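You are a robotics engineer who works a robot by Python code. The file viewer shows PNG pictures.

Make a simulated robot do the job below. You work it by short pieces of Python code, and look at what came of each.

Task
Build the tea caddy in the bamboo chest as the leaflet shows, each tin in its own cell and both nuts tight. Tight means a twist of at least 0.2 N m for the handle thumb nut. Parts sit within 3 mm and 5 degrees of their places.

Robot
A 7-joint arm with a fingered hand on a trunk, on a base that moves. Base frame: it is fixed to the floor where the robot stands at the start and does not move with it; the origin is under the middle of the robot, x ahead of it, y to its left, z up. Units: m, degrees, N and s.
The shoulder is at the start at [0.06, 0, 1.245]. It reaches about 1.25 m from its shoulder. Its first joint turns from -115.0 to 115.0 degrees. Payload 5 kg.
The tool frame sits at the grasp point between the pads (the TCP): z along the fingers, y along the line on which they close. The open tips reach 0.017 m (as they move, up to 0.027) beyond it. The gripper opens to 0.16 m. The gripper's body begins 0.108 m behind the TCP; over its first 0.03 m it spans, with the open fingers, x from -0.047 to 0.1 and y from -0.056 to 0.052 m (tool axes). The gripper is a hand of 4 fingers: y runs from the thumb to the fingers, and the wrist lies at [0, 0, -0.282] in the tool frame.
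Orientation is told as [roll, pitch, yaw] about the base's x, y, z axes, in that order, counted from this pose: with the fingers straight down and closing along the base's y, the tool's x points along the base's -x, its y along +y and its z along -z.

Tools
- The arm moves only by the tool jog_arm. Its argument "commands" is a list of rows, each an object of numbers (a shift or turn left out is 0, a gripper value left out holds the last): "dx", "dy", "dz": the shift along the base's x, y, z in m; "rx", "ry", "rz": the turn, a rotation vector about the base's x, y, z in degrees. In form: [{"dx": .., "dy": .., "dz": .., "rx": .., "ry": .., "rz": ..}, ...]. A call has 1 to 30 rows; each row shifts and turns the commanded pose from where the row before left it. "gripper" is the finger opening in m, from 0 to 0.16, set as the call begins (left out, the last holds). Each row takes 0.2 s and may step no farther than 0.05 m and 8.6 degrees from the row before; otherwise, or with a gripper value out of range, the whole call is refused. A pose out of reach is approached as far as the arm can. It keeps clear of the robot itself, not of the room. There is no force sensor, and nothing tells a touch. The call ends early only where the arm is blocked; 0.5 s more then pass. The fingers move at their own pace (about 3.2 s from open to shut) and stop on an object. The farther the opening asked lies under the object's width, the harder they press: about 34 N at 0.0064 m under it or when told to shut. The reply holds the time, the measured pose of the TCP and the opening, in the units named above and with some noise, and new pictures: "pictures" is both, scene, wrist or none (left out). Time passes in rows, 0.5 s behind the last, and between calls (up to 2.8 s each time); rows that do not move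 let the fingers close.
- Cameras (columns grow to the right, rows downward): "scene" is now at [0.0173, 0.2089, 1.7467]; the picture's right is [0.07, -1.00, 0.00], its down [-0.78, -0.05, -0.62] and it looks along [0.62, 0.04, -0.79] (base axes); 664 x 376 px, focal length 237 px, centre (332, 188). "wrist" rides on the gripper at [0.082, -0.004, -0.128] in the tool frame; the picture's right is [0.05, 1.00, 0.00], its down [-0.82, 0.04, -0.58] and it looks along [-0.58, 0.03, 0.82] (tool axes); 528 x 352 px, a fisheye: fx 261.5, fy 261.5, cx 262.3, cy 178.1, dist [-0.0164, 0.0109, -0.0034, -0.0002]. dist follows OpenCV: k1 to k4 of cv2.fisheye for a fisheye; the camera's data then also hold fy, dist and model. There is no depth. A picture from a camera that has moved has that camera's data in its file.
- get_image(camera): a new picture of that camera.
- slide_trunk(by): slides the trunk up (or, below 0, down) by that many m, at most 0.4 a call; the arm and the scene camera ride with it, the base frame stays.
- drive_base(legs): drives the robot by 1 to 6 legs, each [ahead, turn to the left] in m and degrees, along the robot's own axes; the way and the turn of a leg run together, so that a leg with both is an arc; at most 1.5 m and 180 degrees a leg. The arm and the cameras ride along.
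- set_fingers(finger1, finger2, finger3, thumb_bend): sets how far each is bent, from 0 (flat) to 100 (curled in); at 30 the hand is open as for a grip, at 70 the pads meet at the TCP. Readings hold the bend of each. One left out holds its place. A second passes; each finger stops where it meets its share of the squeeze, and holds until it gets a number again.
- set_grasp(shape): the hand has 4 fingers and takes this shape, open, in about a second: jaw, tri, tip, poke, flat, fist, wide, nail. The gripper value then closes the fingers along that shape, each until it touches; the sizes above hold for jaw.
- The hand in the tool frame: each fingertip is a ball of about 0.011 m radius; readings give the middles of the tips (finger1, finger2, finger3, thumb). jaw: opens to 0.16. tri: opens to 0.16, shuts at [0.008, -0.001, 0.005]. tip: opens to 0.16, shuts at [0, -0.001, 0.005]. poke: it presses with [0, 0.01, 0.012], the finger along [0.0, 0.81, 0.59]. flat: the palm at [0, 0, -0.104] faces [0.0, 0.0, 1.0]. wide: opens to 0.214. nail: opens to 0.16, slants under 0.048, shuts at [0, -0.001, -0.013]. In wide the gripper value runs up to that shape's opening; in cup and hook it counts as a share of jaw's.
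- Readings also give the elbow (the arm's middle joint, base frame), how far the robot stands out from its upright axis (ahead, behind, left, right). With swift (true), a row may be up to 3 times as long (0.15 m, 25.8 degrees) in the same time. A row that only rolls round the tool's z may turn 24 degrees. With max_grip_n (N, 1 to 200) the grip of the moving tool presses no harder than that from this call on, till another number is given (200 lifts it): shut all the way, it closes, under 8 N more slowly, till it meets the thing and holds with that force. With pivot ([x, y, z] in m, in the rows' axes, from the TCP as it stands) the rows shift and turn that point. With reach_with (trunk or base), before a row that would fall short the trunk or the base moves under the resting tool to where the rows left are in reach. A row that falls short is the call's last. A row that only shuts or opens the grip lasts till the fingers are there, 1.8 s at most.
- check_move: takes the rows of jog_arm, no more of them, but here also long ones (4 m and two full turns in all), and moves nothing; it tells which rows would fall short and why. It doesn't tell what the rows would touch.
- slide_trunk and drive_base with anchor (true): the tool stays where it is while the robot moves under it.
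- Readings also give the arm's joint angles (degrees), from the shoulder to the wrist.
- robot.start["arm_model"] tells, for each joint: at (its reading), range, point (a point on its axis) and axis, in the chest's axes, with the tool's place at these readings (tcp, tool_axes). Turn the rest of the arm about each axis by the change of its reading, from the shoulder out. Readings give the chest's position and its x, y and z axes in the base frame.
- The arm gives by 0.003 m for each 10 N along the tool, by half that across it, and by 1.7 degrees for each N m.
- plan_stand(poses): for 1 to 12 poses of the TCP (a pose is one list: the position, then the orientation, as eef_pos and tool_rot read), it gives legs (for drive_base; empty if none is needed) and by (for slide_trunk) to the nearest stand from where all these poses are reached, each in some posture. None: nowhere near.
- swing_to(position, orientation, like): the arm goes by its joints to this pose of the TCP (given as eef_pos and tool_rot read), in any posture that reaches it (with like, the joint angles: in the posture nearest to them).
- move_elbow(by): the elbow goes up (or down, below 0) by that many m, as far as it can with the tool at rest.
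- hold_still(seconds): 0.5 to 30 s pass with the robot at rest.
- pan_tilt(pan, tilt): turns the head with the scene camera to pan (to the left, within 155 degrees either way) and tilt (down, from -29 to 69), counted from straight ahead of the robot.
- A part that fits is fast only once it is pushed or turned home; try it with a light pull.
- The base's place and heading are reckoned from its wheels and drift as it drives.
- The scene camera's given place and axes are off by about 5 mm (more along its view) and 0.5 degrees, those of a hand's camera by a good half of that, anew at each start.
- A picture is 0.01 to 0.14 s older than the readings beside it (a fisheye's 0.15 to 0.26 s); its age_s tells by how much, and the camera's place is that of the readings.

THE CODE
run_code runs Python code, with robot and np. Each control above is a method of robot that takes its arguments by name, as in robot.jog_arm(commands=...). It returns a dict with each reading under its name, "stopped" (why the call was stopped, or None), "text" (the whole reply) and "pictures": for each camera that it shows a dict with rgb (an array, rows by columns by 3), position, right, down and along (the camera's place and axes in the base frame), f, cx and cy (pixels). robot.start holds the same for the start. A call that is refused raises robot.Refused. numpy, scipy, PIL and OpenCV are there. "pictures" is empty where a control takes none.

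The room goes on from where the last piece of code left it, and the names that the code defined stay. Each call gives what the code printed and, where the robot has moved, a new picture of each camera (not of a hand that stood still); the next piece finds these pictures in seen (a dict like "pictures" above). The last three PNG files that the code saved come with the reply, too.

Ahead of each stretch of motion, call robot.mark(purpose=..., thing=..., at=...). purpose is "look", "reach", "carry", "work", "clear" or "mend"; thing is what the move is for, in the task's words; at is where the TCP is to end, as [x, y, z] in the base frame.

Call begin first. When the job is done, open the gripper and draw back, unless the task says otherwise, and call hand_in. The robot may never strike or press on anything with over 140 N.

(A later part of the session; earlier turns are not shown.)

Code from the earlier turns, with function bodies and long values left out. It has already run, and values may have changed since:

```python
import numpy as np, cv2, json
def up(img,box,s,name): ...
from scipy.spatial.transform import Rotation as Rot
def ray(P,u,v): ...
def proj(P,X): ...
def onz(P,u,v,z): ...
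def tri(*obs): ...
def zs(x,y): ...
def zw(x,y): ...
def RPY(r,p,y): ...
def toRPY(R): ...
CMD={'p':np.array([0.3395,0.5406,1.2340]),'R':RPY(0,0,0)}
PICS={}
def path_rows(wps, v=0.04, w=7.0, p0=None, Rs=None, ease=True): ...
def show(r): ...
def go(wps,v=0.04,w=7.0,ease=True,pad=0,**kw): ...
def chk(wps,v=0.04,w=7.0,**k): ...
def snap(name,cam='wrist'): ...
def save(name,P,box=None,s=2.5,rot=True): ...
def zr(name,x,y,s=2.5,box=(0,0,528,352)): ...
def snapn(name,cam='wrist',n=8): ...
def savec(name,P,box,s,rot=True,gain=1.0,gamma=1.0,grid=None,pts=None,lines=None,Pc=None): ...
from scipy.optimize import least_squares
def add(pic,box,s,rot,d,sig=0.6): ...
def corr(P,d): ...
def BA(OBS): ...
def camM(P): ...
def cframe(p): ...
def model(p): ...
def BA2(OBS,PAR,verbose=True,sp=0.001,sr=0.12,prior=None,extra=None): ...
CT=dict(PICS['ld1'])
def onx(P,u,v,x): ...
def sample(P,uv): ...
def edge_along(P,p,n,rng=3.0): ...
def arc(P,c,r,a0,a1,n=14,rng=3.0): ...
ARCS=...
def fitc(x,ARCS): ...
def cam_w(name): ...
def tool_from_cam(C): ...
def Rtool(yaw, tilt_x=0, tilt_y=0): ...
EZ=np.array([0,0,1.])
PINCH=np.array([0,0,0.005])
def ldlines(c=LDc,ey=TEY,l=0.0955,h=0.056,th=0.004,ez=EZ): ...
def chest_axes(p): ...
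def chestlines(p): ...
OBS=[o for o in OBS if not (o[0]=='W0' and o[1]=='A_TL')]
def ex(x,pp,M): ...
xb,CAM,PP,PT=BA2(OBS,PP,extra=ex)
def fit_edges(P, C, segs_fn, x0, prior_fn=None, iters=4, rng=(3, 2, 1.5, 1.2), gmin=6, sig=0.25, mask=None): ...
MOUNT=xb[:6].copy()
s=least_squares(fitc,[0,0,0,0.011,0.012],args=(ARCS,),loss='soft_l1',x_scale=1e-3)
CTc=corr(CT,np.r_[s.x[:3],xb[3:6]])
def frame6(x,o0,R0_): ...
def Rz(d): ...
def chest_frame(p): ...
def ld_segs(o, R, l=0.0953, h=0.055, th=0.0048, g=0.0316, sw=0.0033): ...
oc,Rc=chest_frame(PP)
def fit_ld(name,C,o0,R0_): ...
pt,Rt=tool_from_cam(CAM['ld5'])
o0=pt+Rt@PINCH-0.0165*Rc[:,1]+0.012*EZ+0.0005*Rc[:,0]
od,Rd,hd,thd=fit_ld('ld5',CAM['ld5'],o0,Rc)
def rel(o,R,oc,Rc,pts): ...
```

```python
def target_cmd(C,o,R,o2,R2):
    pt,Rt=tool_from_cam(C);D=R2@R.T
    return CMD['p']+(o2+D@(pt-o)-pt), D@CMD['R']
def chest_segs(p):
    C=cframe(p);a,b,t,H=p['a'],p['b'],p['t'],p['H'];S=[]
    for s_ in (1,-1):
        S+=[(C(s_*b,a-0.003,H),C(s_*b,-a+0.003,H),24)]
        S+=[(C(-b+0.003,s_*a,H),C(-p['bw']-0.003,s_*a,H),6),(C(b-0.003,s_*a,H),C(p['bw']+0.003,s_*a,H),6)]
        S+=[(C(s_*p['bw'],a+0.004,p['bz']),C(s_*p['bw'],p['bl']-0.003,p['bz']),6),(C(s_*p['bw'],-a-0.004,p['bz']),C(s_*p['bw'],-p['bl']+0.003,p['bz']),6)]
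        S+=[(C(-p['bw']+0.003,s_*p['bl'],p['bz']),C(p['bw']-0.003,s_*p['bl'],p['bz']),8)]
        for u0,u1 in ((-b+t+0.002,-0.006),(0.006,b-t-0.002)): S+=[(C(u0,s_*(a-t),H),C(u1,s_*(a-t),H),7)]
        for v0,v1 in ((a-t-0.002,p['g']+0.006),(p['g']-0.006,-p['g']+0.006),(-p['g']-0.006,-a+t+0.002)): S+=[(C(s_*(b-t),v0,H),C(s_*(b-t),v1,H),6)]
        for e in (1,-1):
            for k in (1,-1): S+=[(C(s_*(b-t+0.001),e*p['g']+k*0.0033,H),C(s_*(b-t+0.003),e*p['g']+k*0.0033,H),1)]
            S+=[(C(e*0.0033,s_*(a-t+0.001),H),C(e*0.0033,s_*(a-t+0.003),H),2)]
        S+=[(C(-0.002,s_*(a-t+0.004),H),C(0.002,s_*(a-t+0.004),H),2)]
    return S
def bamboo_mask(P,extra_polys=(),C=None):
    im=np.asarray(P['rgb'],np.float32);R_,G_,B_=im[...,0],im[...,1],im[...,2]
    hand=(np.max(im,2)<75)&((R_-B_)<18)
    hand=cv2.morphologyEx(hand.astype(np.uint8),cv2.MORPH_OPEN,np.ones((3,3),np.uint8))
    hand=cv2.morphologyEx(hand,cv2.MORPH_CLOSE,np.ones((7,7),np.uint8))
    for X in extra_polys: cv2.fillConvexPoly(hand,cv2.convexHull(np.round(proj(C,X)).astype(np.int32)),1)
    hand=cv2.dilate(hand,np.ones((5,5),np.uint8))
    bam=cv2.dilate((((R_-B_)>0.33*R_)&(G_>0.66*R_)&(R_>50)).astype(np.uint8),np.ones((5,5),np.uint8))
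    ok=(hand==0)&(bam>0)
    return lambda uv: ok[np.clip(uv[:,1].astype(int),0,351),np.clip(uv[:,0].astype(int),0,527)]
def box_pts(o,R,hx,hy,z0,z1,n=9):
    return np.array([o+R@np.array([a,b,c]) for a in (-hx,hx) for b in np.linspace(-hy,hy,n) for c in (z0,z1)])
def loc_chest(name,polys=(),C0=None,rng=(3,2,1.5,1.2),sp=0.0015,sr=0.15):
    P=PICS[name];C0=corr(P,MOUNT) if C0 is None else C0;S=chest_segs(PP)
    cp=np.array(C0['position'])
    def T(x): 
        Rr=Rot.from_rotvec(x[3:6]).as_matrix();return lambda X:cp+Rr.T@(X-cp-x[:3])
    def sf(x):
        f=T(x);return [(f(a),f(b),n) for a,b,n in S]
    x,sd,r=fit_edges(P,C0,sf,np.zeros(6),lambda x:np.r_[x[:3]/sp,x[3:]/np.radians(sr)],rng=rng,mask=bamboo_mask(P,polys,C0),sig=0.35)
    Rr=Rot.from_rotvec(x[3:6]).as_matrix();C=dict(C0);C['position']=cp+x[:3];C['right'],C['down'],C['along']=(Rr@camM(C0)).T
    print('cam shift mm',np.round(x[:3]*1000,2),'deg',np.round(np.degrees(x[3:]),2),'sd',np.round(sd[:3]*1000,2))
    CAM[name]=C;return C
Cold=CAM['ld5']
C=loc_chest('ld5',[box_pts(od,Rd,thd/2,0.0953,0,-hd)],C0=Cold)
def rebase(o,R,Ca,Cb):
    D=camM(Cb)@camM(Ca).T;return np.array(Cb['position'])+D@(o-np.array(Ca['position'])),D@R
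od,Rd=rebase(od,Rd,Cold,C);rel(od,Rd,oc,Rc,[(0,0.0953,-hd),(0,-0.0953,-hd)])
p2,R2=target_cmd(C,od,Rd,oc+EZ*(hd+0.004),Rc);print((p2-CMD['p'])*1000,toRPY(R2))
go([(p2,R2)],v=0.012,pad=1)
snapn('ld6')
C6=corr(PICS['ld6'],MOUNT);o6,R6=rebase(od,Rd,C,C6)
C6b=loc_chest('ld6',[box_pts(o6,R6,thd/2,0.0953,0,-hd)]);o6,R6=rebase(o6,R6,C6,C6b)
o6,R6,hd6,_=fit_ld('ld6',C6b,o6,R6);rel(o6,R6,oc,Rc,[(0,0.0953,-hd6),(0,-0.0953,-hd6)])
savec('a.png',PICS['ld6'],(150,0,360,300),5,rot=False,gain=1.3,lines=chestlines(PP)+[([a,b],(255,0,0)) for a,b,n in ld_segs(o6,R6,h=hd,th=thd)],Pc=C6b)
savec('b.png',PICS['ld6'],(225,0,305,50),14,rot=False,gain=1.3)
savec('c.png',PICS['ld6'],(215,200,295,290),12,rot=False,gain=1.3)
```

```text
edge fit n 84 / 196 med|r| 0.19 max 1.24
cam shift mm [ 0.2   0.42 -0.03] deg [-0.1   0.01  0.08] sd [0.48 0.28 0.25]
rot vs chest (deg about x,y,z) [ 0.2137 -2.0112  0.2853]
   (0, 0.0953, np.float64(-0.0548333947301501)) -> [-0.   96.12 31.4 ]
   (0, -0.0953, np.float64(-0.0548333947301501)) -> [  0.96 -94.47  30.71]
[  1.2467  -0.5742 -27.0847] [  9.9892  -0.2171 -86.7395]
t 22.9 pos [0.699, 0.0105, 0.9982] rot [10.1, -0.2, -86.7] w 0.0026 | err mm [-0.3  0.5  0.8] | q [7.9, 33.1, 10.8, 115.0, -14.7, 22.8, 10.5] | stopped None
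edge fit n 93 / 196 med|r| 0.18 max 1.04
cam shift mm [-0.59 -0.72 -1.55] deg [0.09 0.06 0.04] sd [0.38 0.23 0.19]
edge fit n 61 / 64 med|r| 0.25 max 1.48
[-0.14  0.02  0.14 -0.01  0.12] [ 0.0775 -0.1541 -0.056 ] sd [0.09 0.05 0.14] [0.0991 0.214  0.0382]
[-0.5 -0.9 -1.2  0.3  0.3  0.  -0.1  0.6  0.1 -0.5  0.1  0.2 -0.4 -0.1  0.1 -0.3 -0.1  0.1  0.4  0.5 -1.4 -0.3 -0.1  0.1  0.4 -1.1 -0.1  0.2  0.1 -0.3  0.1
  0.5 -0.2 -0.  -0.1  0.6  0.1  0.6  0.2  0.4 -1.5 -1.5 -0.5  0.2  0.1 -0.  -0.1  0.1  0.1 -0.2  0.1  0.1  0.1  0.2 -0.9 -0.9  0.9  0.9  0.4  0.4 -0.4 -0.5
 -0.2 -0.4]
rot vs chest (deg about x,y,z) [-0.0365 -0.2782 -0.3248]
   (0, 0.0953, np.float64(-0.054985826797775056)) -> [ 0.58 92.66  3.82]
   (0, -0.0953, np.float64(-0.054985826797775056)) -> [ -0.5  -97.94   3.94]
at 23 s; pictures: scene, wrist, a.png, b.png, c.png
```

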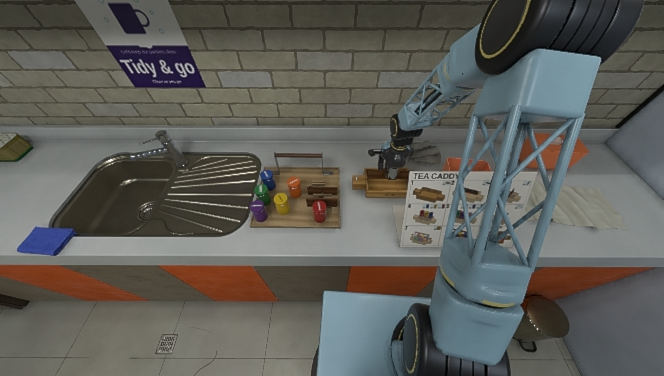

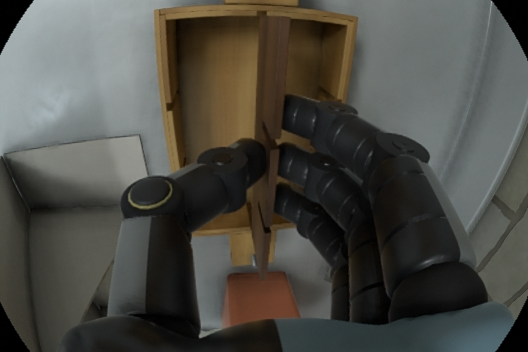

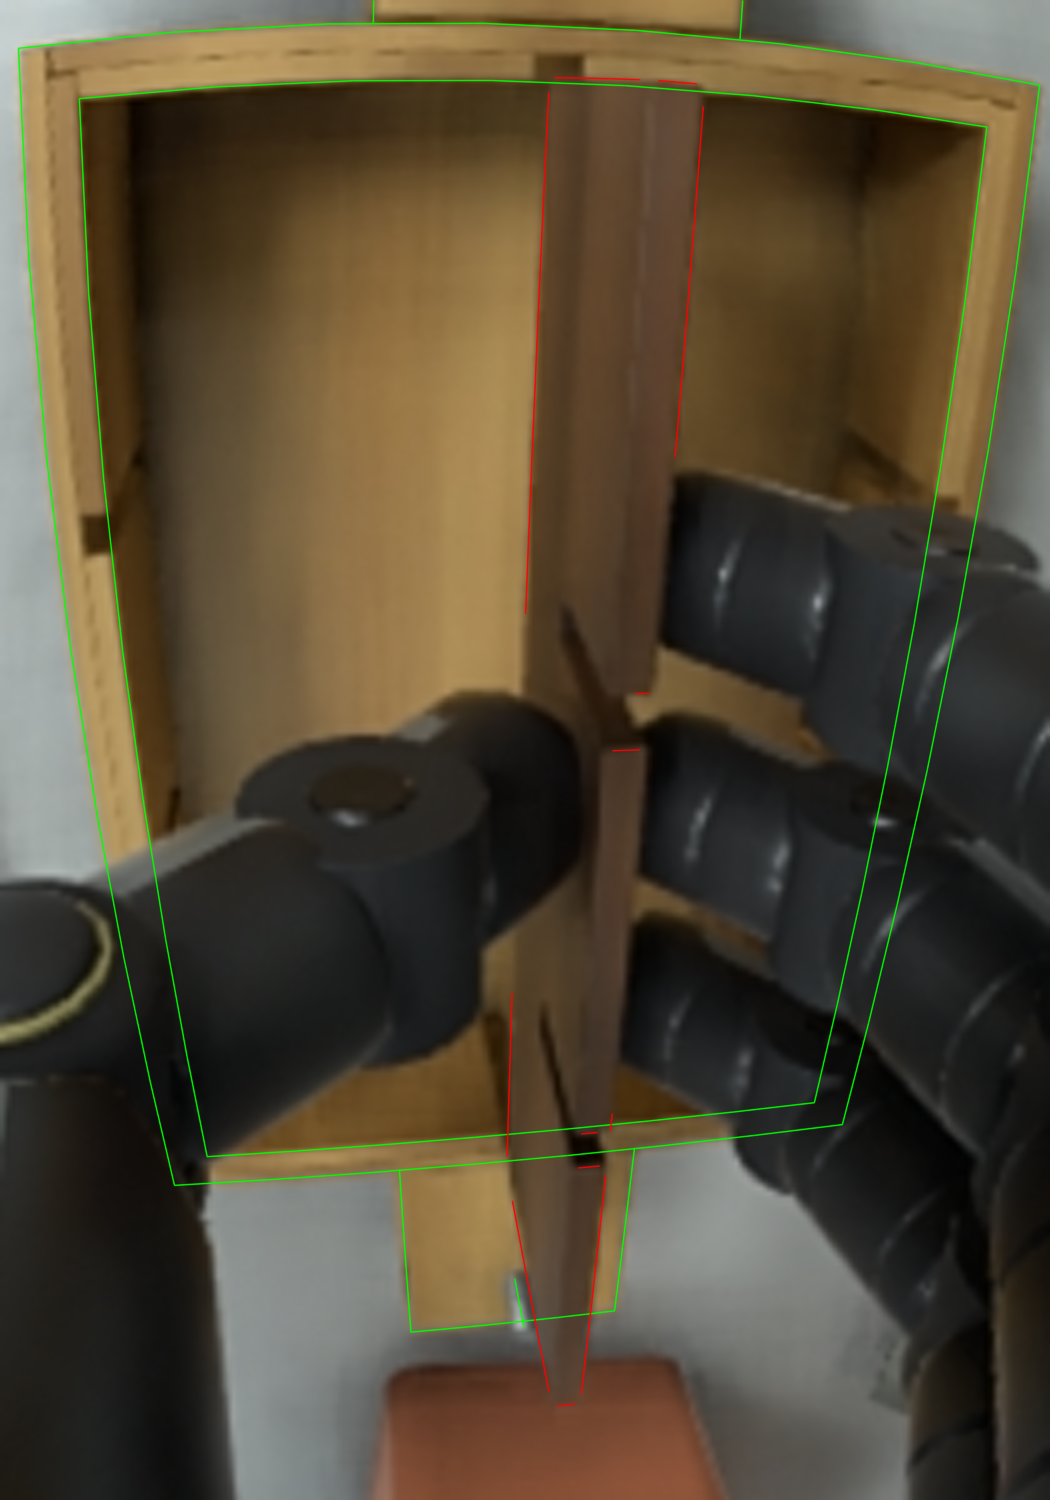

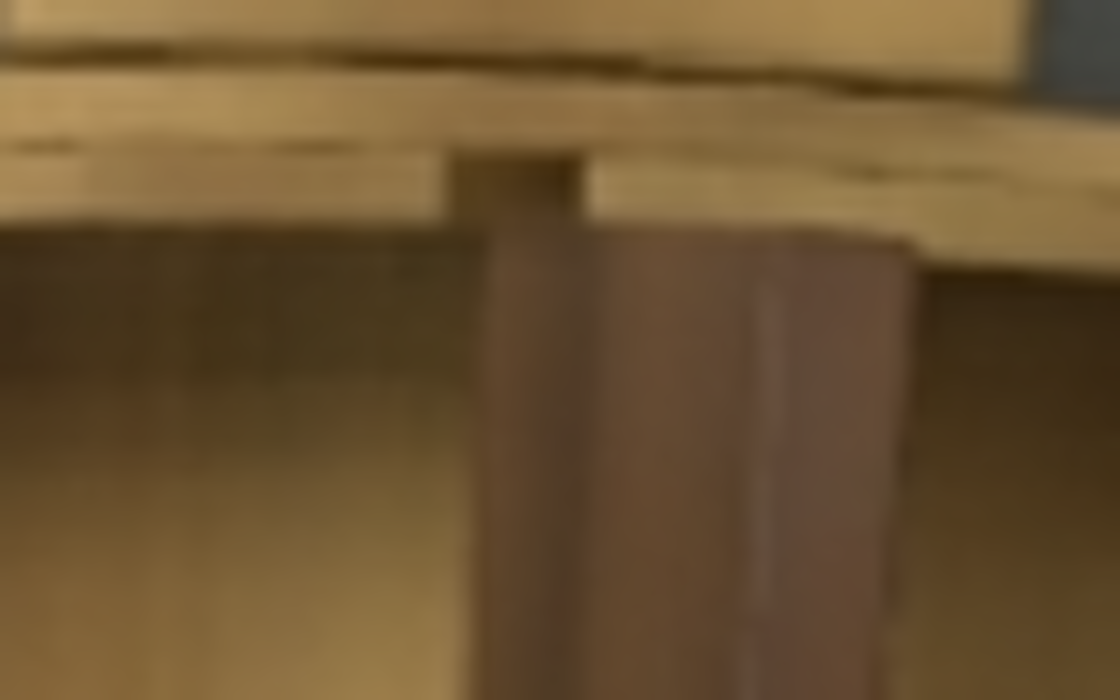

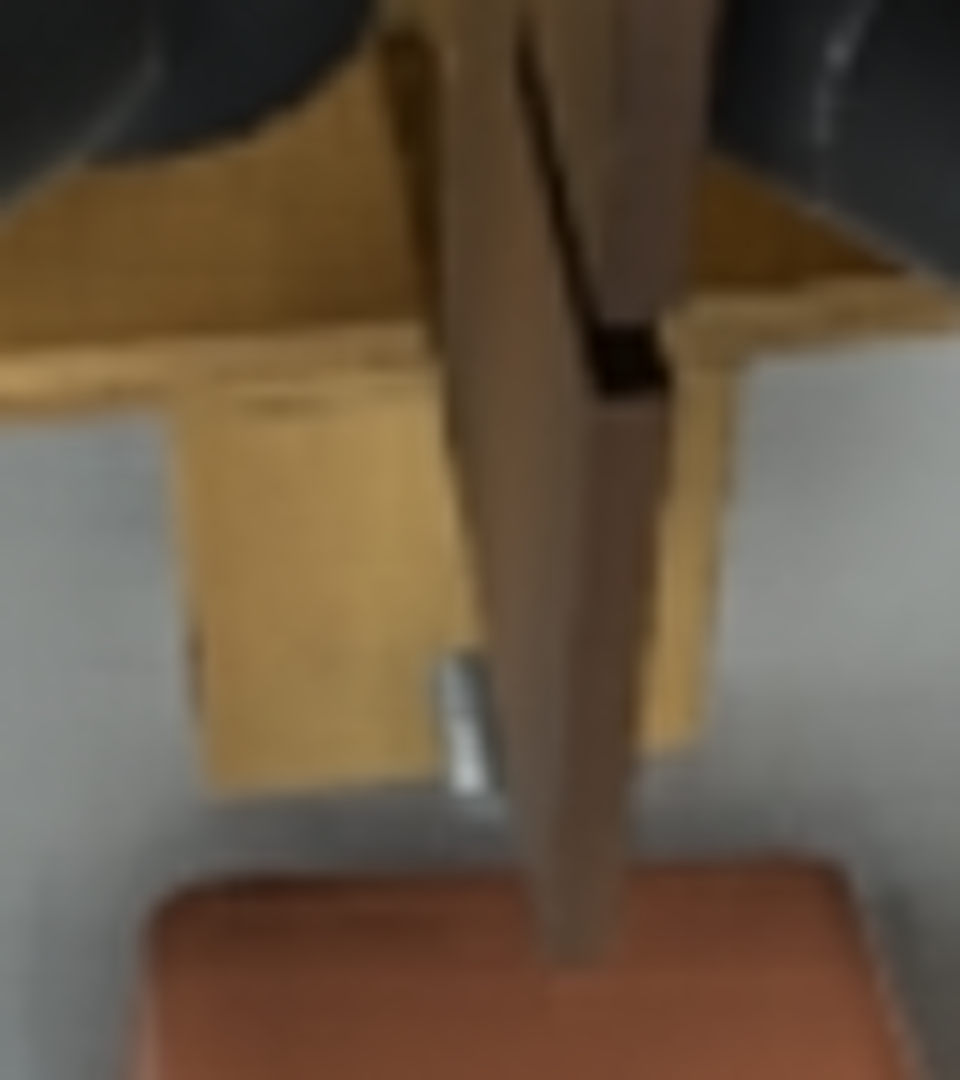

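```python
def meas_ld(name,Cprev,oprev,Rprev,zcut=None):
    snapn(name,n=6)
    C0=corr(PICS[name],MOUNT);o,R=rebase(oprev,Rprev,Cprev,C0)
    C=loc_chest(name,[box_pts(o,R,thd/2,0.0953,0,-hd)]);o,R=rebase(o,R,C0,C)
    o,R,h,_=fit_ld(name,C,o,R);rel(o,R,oc,Rc,[(0,0.0953,-h),(0,-0.0953,-h)])
    return C,o,R
p2,R2=target_cmd(C6b,o6,R6,oc+EZ*(hd+0.0012),Rc);print((p2-CMD['p'])*1000,toRPY(R2))
go([(p2,R2)],pad=1)
C7,o7,R7=meas_ld('ld7',C6b,o6,R6)
savec('b.png',PICS['ld7'],(225,0,305,50),14,rot=False,gain=1.3)
savec('c.png',PICS['ld7'],(215,200,295,290),12,rot=False,gain=1.3)
```

```text
[-0.0569  2.6167 -2.8235] [  9.7109  -0.181  -86.4137]
t 23.7 pos [0.699, 0.0125, 0.995] rot [9.7, -0.3, -86.3] w 0.0026 | err mm [-0.3 -0.1  0.4] | q [7.7, 33.5, 10.9, 114.6, -14.7, 23.3, 10.3] | stopped None
edge fit n 90 / 196 med|r| 0.21 max 0.95
cam shift mm [-0.28 -2.07  0.25] deg [0.04 0.03 0.13] sd [0.39 0.21 0.19]
edge fit n 61 / 64 med|r| 0.24 max 1.5
[-0.23  0.21  0.43 -0.01  0.07] [ 0.2179 -0.2518  0.1236] sd [0.09 0.05 0.12] [0.0859 0.2076 0.035 ]
[-0.1 -0.2 -0.5 -0.9  0.8  0.5  0.6  1.   0.   0.5  0.1  0.2 -0.4 -0.1  0.1 -0.1 -0.3 -0.   0.2  0.5  0.5 -1.5 -0.4 -0.1 -0.   0.1  0.4 -0.9  0.3 -0.2  0.3
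  0.6 -0.1  0.1 -0.1 -0.2  0.   0.1 -0.1  0.3  0.4 -0.9 -0.9  0.1  0.  -0.1 -0.2 -0.3 -0.1 -0.1  0.6 -0.2 -0.2 -0.1 -0.1 -0.1  1.   1.1  0.5  0.6 -0.2 -0.4
 -0.1 -0.2]
rot vs chest (deg about x,y,z) [ 0.1297 -0.0739  0.2781]
   (0, 0.0953, np.float64(-0.054991891206246896)) -> [-0.58 96.1   2.07]
   (0, -0.0953, np.float64(-0.054991891206246896)) -> [  0.34 -94.5    1.64]
at 24 s; pictures: scene, wrist, b.png, c.png
```

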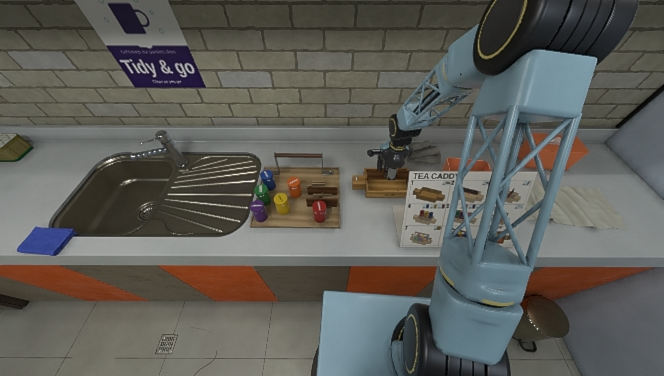

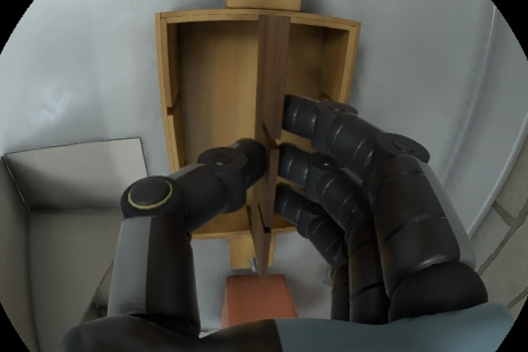

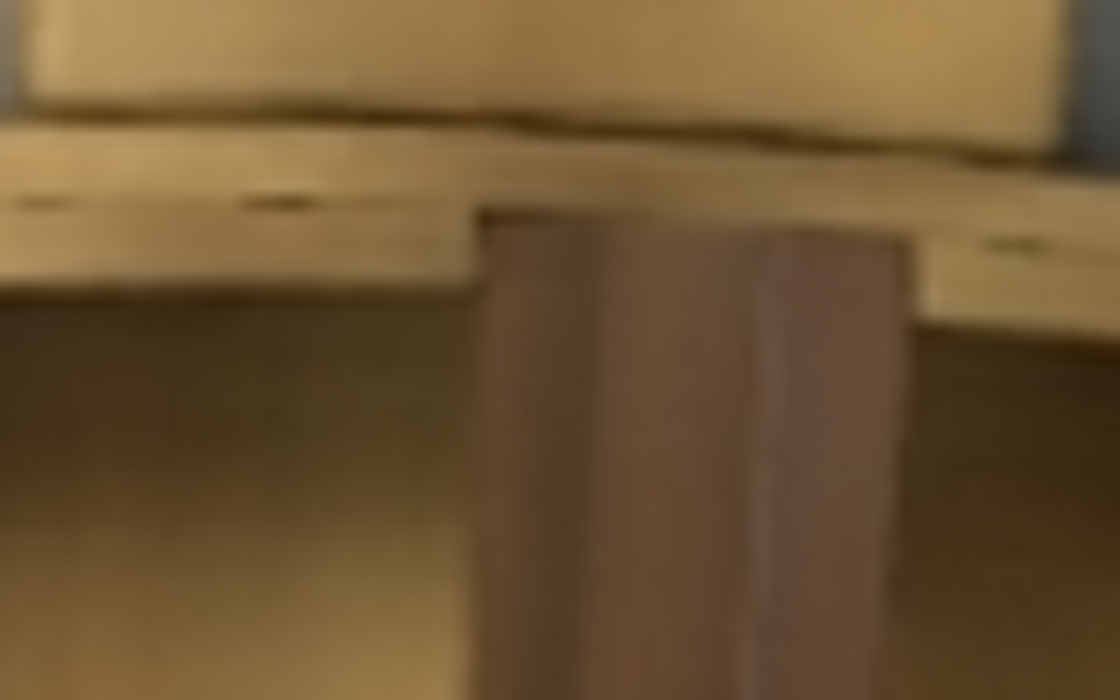

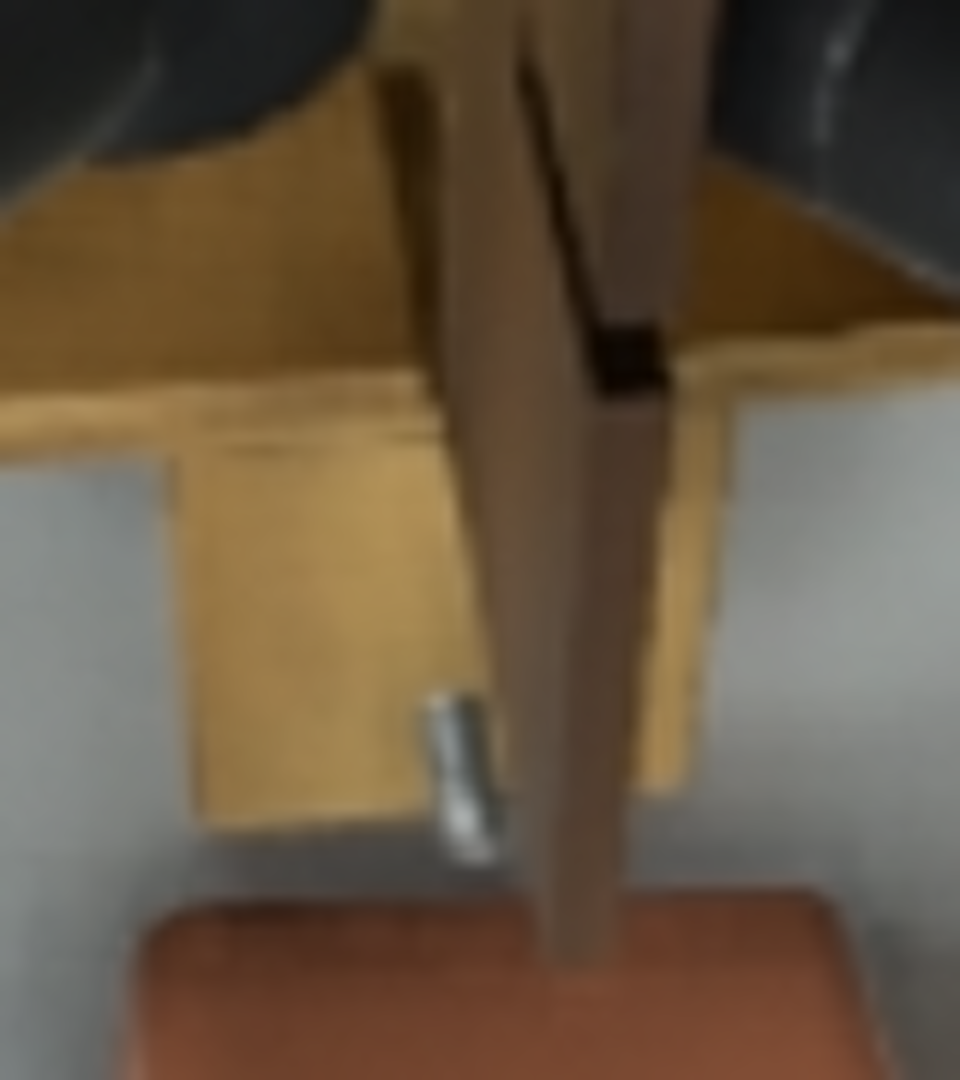

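```python
robot.mark(purpose='work',thing='long divider',at=list(map(float,CMD['p']-0.042*EZ)))
R2=Rz(-0.12)@CMD['R'];p2=CMD['p']-0.0004*Rc[:,1]+0.0001*Rc[:,0]
go([(p2-0.001*EZ,R2),(p2-0.007*EZ,R2)],v=0.002,ease=False)
C8,o8,R8=meas_ld('ld8',C7,o7,R7)
savec('b.png',PICS['ld8'],(225,0,305,50),14,rot=False,gain=1.3)
savec('c.png',PICS['ld8'],(215,200,295,290),12,rot=False,gain=1.3)
```

```text
t 24.7 pos [0.6986, 0.0117, 0.9908] rot [9.7, 0.1, -86.4] w 0.003 | err mm [-0.8 -0.5  3.2] | q [8.0, 34.1, 11.0, 114.6, -14.6, 22.7, 10.1] | stopped None
edge fit n 92 / 196 med|r| 0.18 max 0.81
cam shift mm [-0.72 -1.99 -0.94] deg [-0.03  0.19  0.12] sd [0.37 0.2  0.19]
edge fit n 62 / 64 med|r| 0.28 max 1.24
[-0.28 -0.36  0.15  0.03  0.19] [ 2.2843 -0.3489  0.0227] sd [0.1  0.06 0.13] [0.1011 0.2169 0.0363]
[ 0.4  0.3 -0.1 -0.5 -0.5 -0.6 -0.2  0.   0.4  0.2 -0.3  0.1  0.2 -0.2 -0.3 -0.1  0.2 -0.2  0.1  0.3 -0.3  0.1 -0.1 -0.1  0.2 -0.3 -0.6 -0.2 -0.1  0.4  0.7
  0.2  0.6 -0.2  0.2  0.5  0.   0.3  0.2 -0.3 -0.   0.1 -0.7 -1.   0.1 -0.2 -0.5 -0.  -0.4 -0.8  0.  -0.9 -1.2 -0.7 -0.1  0.4  0.3  0.2  0.6  0.5 -0.  -0.
 -1.2 -0.9]
rot vs chest (deg about x,y,z) [ 2.7628 -0.3788  0.2237]
   (0, 0.0953, np.float64(-0.055030194398157636)) -> [-0.07 96.66  1.53]
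   (0, -0.0953, np.float64(-0.055030194398157636)) -> [  0.7  -93.72  -7.66]
at 25 s; pictures: scene, wrist, b.png, c.png
```

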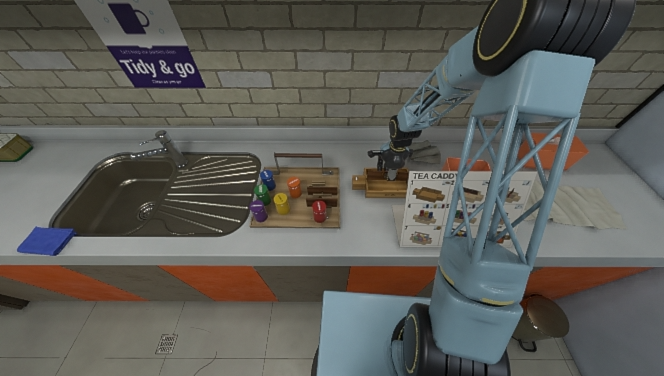

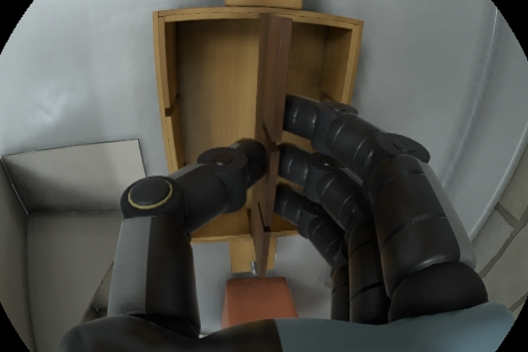

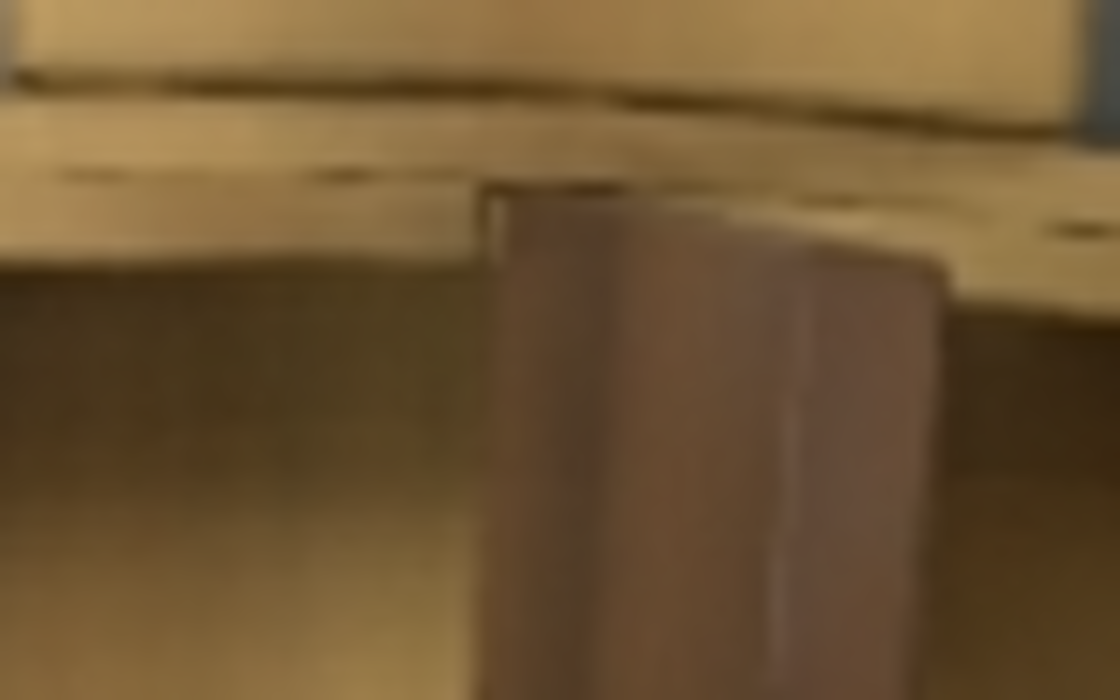

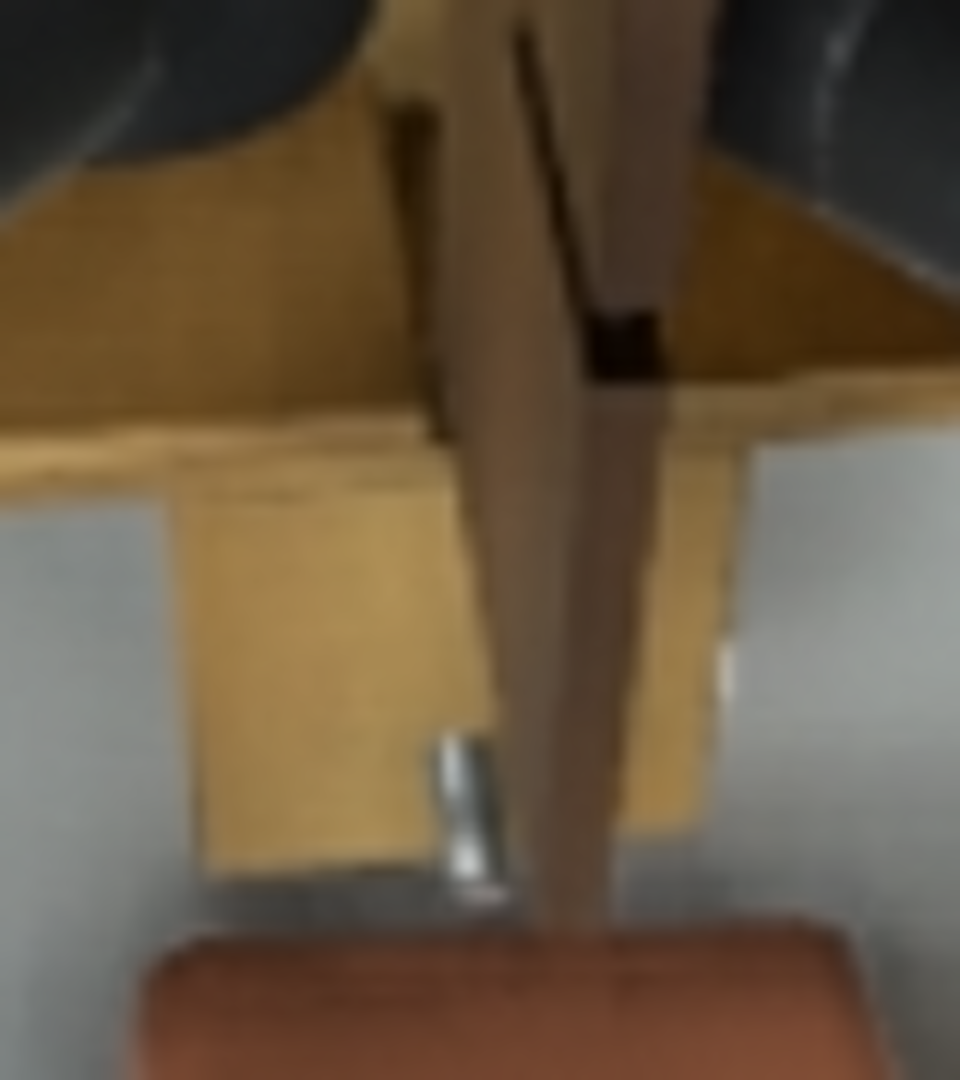

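```python
robot.mark(purpose='work',thing='long divider',at=list(map(float,CMD['p']-0.035*EZ)))
pt,Rt=tool_from_cam(C8)
piv=o8+R8@np.array([0,-0.0953,-hd])
D=Rot.from_rotvec(np.radians(-2.4)*Rc[:,0]).as_matrix()
pa=CMD['p']+0.002*EZ-0.0014*Rc[:,1]
pb=pa+(piv+D@(pt-piv)-pt)
print((pb-pa)*1000)
Ra=CMD['R'].copy()
go([(pa,Ra)],pad=1)
go([(pb,D@Ra)],v=0.002,w=0.8,ease=False)
o8b=piv+D@(o8-piv)
C9,o9,R9=meas_ld('ld9',C8,o8,R8)
savec('b.png',PICS['ld9'],(225,0,305,50),14,rot=False,gain=1.3)
savec('c.png',PICS['ld9'],(215,200,295,290),12,rot=False,gain=1.3)
```

```text
[-0.1219  1.9934 -4.5082]
t 25.4 pos [0.6985, 0.0121, 0.9907] rot [9.8, 0.0, -86.3] w 0.0028 | err mm [-1.   1.3  1.1] | q [7.8, 34.1, 10.8, 114.6, -14.8, 22.8, 10.2] | stopped None
t 26.4 pos [0.6982, 0.0144, 0.9867] rot [9.5, -2.6, -86.4] w 0.0028 | err mm [-1.2  1.6  1.6] | q [3.7, 34.2, 7.3, 114.6, -16.8, 22.5, 13.3] | stopped None
edge fit n 92 / 196 med|r| 0.19 max 0.81
cam shift mm [-1.02 -2.27 -1.17] deg [0.25 0.03 0.06] sd [0.36 0.18 0.18]
edge fit n 62 / 64 med|r| 0.25 max 1.53
[ 0.14  0.03 -0.14  0.05  0.08] [-0.6551 -0.1264 -0.0198] sd [0.09 0.06 0.15] [0.1075 0.1951 0.0373]
[ 0.7 -0.  -0.  -0.  -0.1 -0.3 -0.5  0.1  1.5  0.5  0.2  0.1  0.   0.3 -0.1 -0.2  0.   0.3 -0.2  0.   0.4 -0.4 -0.4 -0.2 -0.1  0.1 -0.5 -0.4 -0.1  0.3  0.8
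  0.   0.4 -0.1  0.   0.4  0.4  0.1 -0.1  0.1  0.3 -0.1 -0.4 -0.  -0.2 -0.  -0.5 -0.1 -0.1 -0.3  0.4 -0.2 -0.7 -0.4  0.  -0.1  1.1  1.   0.8  0.7 -0.3  0.1
 -1.2 -1.5]
rot vs chest (deg about x,y,z) [-0.2895 -0.4414  0.1579]
   (0, 0.0953, np.float64(-0.055050670159923785)) -> [ 0.18 96.06 -8.52]
   (0, -0.0953, np.float64(-0.055050670159923785)) -> [  0.7  -94.53  -7.55]
at 26 s; pictures: scene, wrist, b.png, c.png
```

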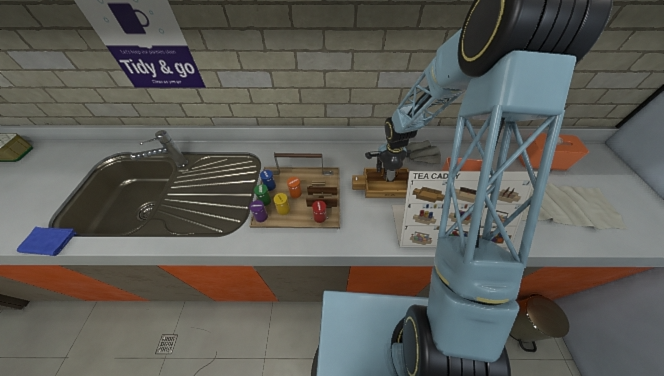

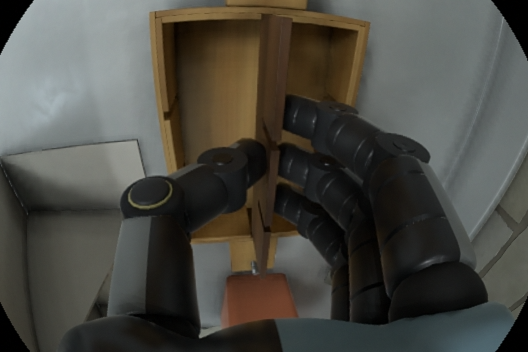

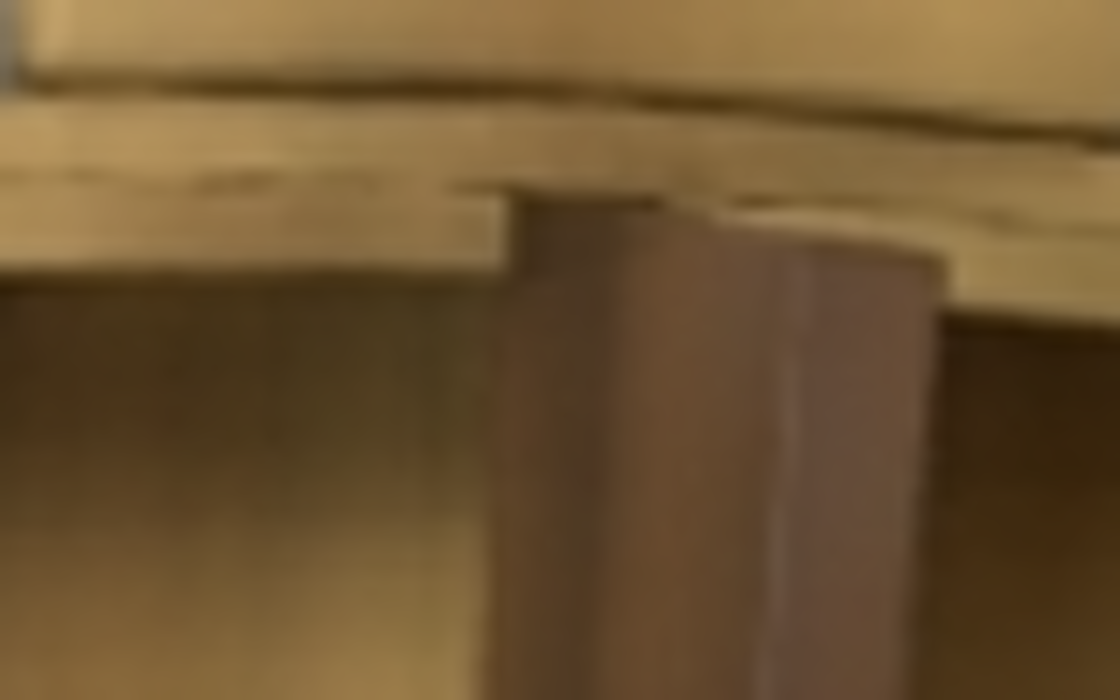

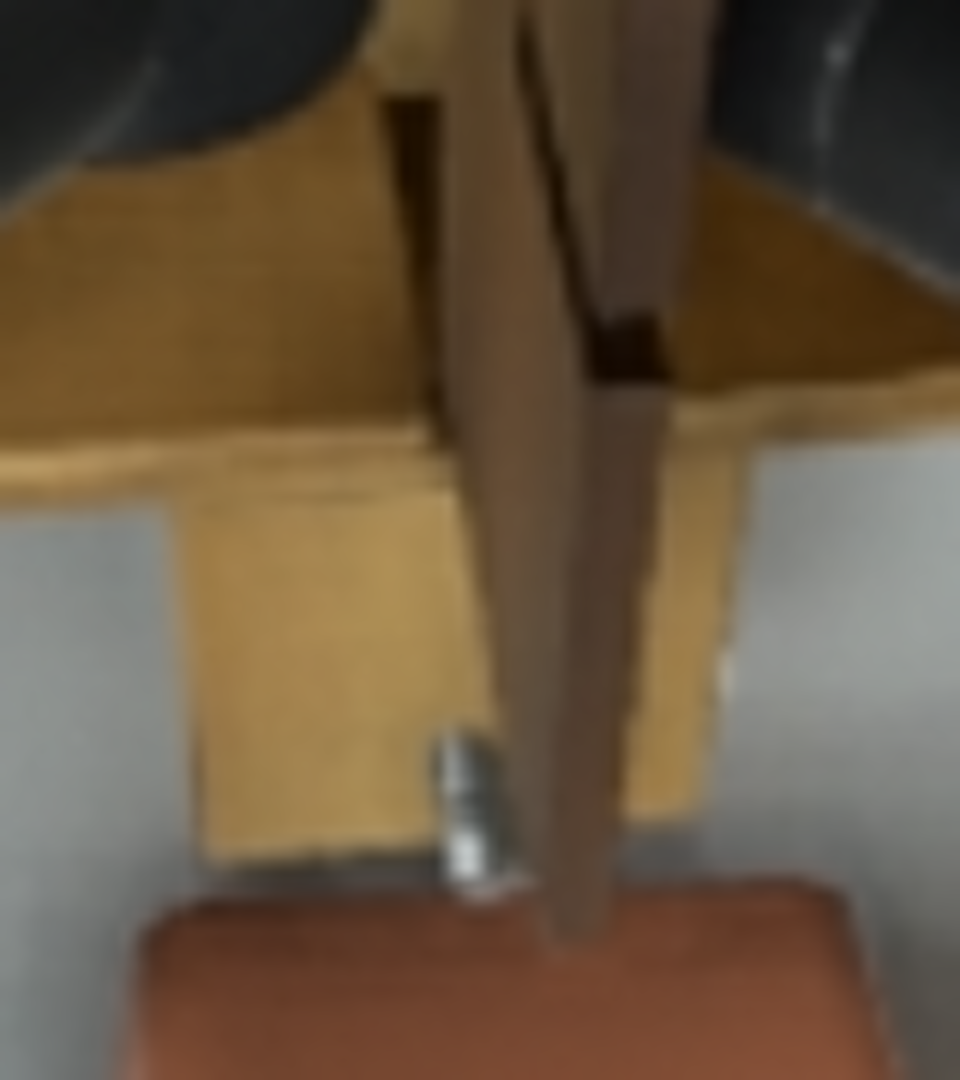

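```python
def onplane(C,u,v,o,n):
    a,d=ray(C,u,v);return a+d*((o-a)@n)/(d@n)
X=onplane(C9,215+410/12,200+100/12,oc-0.0961*Rc[:,1],Rc[:,1]);print('groove foot',Rc.T@(X-oc))
depth=-(Rc.T@(X-oc))[2]
dz=float(np.clip(depth,0.036,0.042))-0.008+0.0025
D=Rot.from_rotvec(np.radians(0.2)*Rc[:,0]+np.radians(0.3)*Rc[:,1]).as_matrix()
go([(CMD['p']-dz*EZ-0.0004*Rc[:,1],D@CMD['R'])],v=0.005,pad=1)
C10,o10,R10=meas_ld('ld10',C9,o9,R9)
savec('a.png',PICS['ld10'],(110,0,400,320),4,rot=False,gain=1.3)
```

```text
groove foot [ 0.0001 -0.0961 -0.0406]
t 28.4 pos [0.6998, 0.0136, 0.9523] rot [9.6, -2.4, -86.4] w 0.0031 | err mm [0.4 1.2 2.4] | q [2.6, 37.4, 5.9, 114.6, -17.5, 19.3, 14.1] | stopped None
edge fit n 88 / 196 med|r| 0.57 max 1.22
cam shift mm [ 0.69  3.01 -2.13] deg [-0.76  0.13 -0.01] sd [0.29 0.14 0.16]
edge fit n 63 / 64 med|r| 0.21 max 1.56
[ 0.3  -0.38 -0.45  0.29  0.  ] [ 0.5022  0.4801 -0.0936] sd [0.09 0.07 0.13] [0.0892 0.2026 0.0342]
[-0.1  0.   0.3  0.2  0.2  0.  -0.1 -0.1  0.  -0.2  0.3 -0.1  0.   0.4 -0.5 -0.1  0.2 -0.3 -0.   0.2 -0.2 -0.1  0.   0.2  0.4 -0.5 -0.6 -0.3 -0.2  0.2  0.3
  0.  -0.2 -0.2  0.   0.  -0.1  0.3  0.5  0.8  0.5  0.  -1.2 -0.1  0.1  0.1 -0.1  1.5  0.9 -0.1 -0.9 -0.2  1.   1.6  0.1  0.6  0.2  0.   0.4  0.2 -0.1 -0.1
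 -0.8 -0.8]
rot vs chest (deg about x,y,z) [-0.5967  0.0664  0.0201]
   (0, 0.0953, np.float64(-0.05529446999937914)) -> [  0.43  99.16 -40.98]
   (0, -0.0953, np.float64(-0.05529446999937914)) -> [  0.5  -91.43 -39.  ]
at 28 s; pictures: scene, wrist, a.png
```

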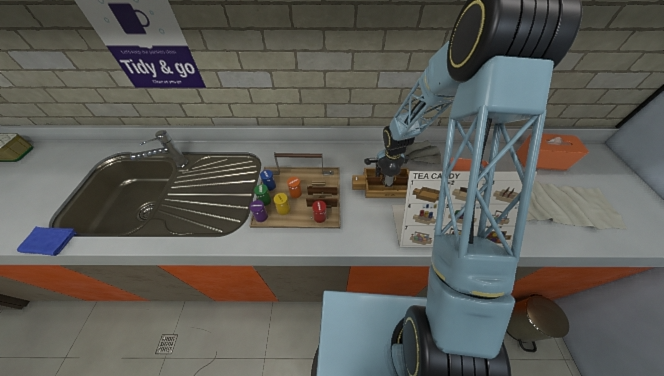

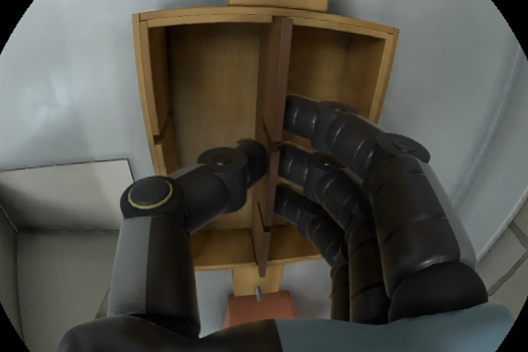

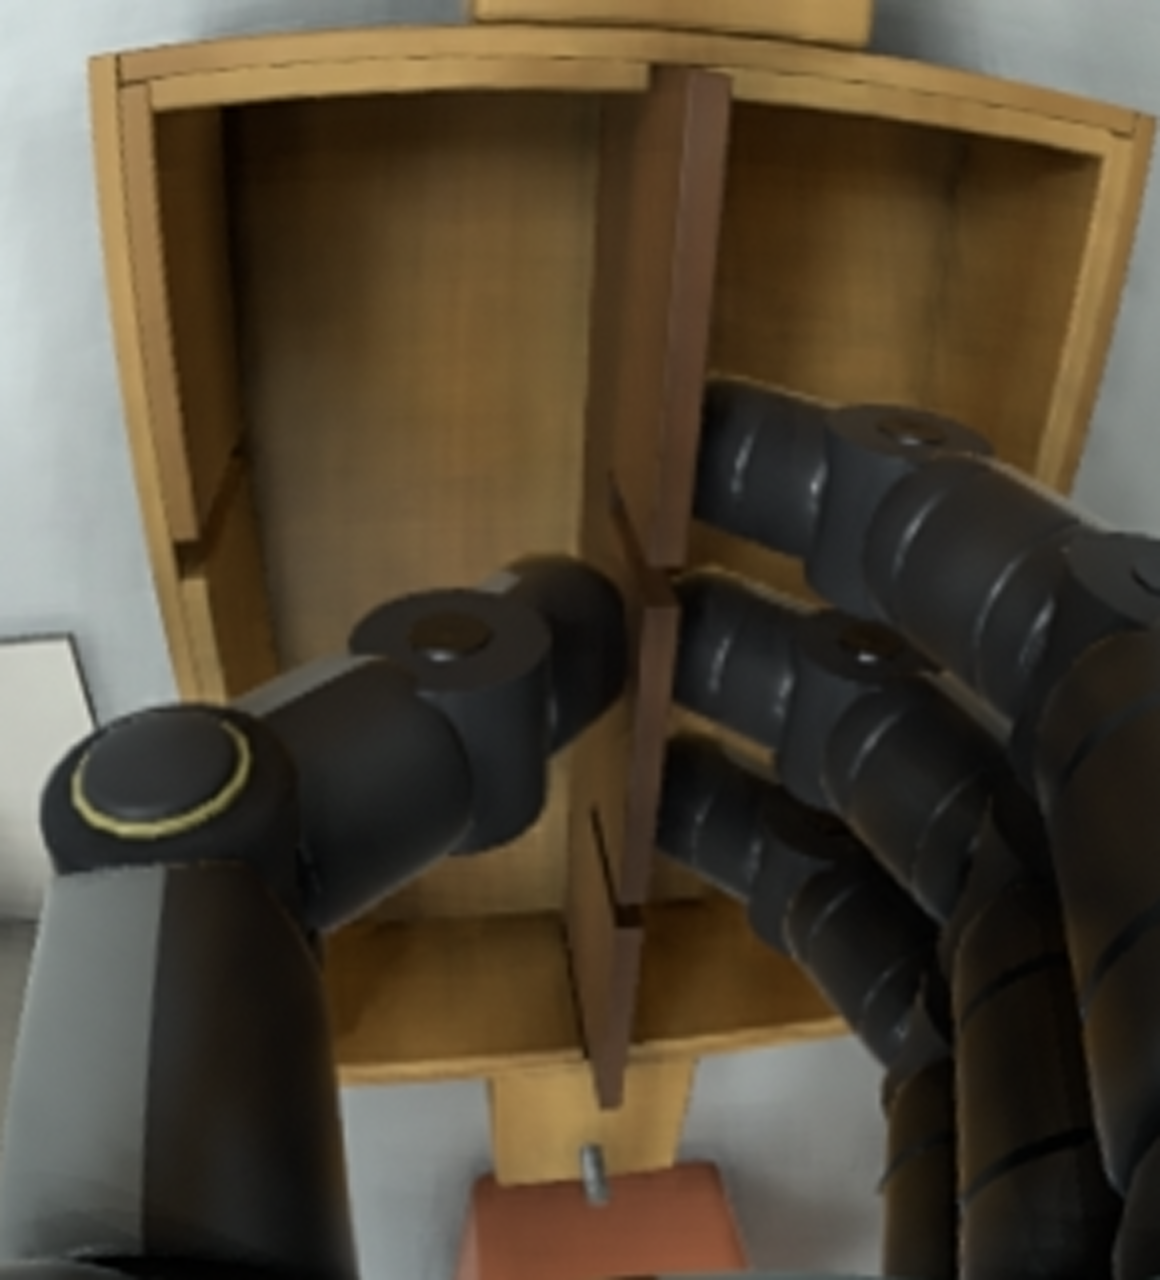

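```python
import io,contextlib
def loc_chest2(name,polys=(),offs=None,C0=None,sp=0.002,sr=0.15,quiet=False):
    P=PICS[name];C0=corr(P,MOUNT) if C0 is None else C0;S=chest_segs(PP)
    A=np.array([s[0] for s in S]);B=np.array([s[1] for s in S]);ns=[s[2] for s in S]
    cp=np.array(C0['position']);mk=bamboo_mask(P,polys,C0)
    def sf(x):
        Rr=Rot.from_rotvec(x[3:6]).as_matrix();return list(zip(cp+(A-cp-x[:3])@Rr,cp+(B-cp-x[:3])@Rr,ns))
    best=None
    for off in (offs or [(0,0),(0,-2.5),(0,2.5),(2.5,0),(-2.5,0)]):
        with contextlib.redirect_stdout(io.StringIO()) as f:
            x,sd,r=fit_edges(P,C0,sf,np.array([off[0]/1e3,off[1]/1e3,-0.0007,0,0,0]),lambda x:np.r_[x[:3]/sp,x[3:]/np.radians(sr)],rng=(2.2,1.8,1.5),iters=3,mask=mk,sig=0.35)
        sc=float(f.getvalue().split('med|r|')[1].split()[0])+0.3*np.degrees(np.linalg.norm(x[3:]))
        if best is None or sc<best[0]: best=(sc,x,sd,f.getvalue())
    sc,x,sd,txt=best
    Rr=Rot.from_rotvec(x[3:6]).as_matrix();C=dict(C0);C['position']=cp+x[:3];C['right'],C['down'],C['along']=(Rr@camM(C0)).T
    print(txt.strip(),'| cam shift mm',np.round(x[:3]*1000,2),'deg',np.round(np.degrees(x[3:]),2))
    CAM[name]=C;return C
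import time;t0=time.time()
C0=corr(PICS['ld10'],MOUNT);o,R=rebase(o10,R10,C10,C0)
C10b=loc_chest2('ld10',[box_pts(o,R,thd/2,0.0953,0.0,-hd)]);o10,R10=rebase(o10,R10,C10,C10b);C10=C10b
rel(o10,R10,oc,Rc,[(0,0.0953,-hd),(0,-0.0953,-hd)]);print(time.time()-t0)
Cf=cframe(PP);zf=PP['H']-0.0406
savec('a.png',PICS['ld10'],(125,0,405,310),4.5,rot=False,gain=1.6,lines=chestlines(PP)+[([Cf(-0.0606,0.0921,zf),Cf(-0.0606,-0.0921,zf),Cf(0.0606,-0.0921,zf),Cf(0.0606,0.0921,zf)],(0,200,255))],Pc=C10)
```

```text
edge fit n 101 / 196 med|r| 0.26 max 1.5 | cam shift mm [ 0.69 -1.97 -2.17] deg [-0.19  0.08  0.04]
rot vs chest (deg about x,y,z) [-0.0282 -0.0193  0.071 ]
   (0, 0.0953, np.float64(-0.0548333947301501)) -> [  0.38  95.87 -40.57]
   (0, -0.0953, np.float64(-0.0548333947301501)) -> [  0.61 -94.73 -40.47]
193.34926795959473
at 28 s; pictures: a.png
```

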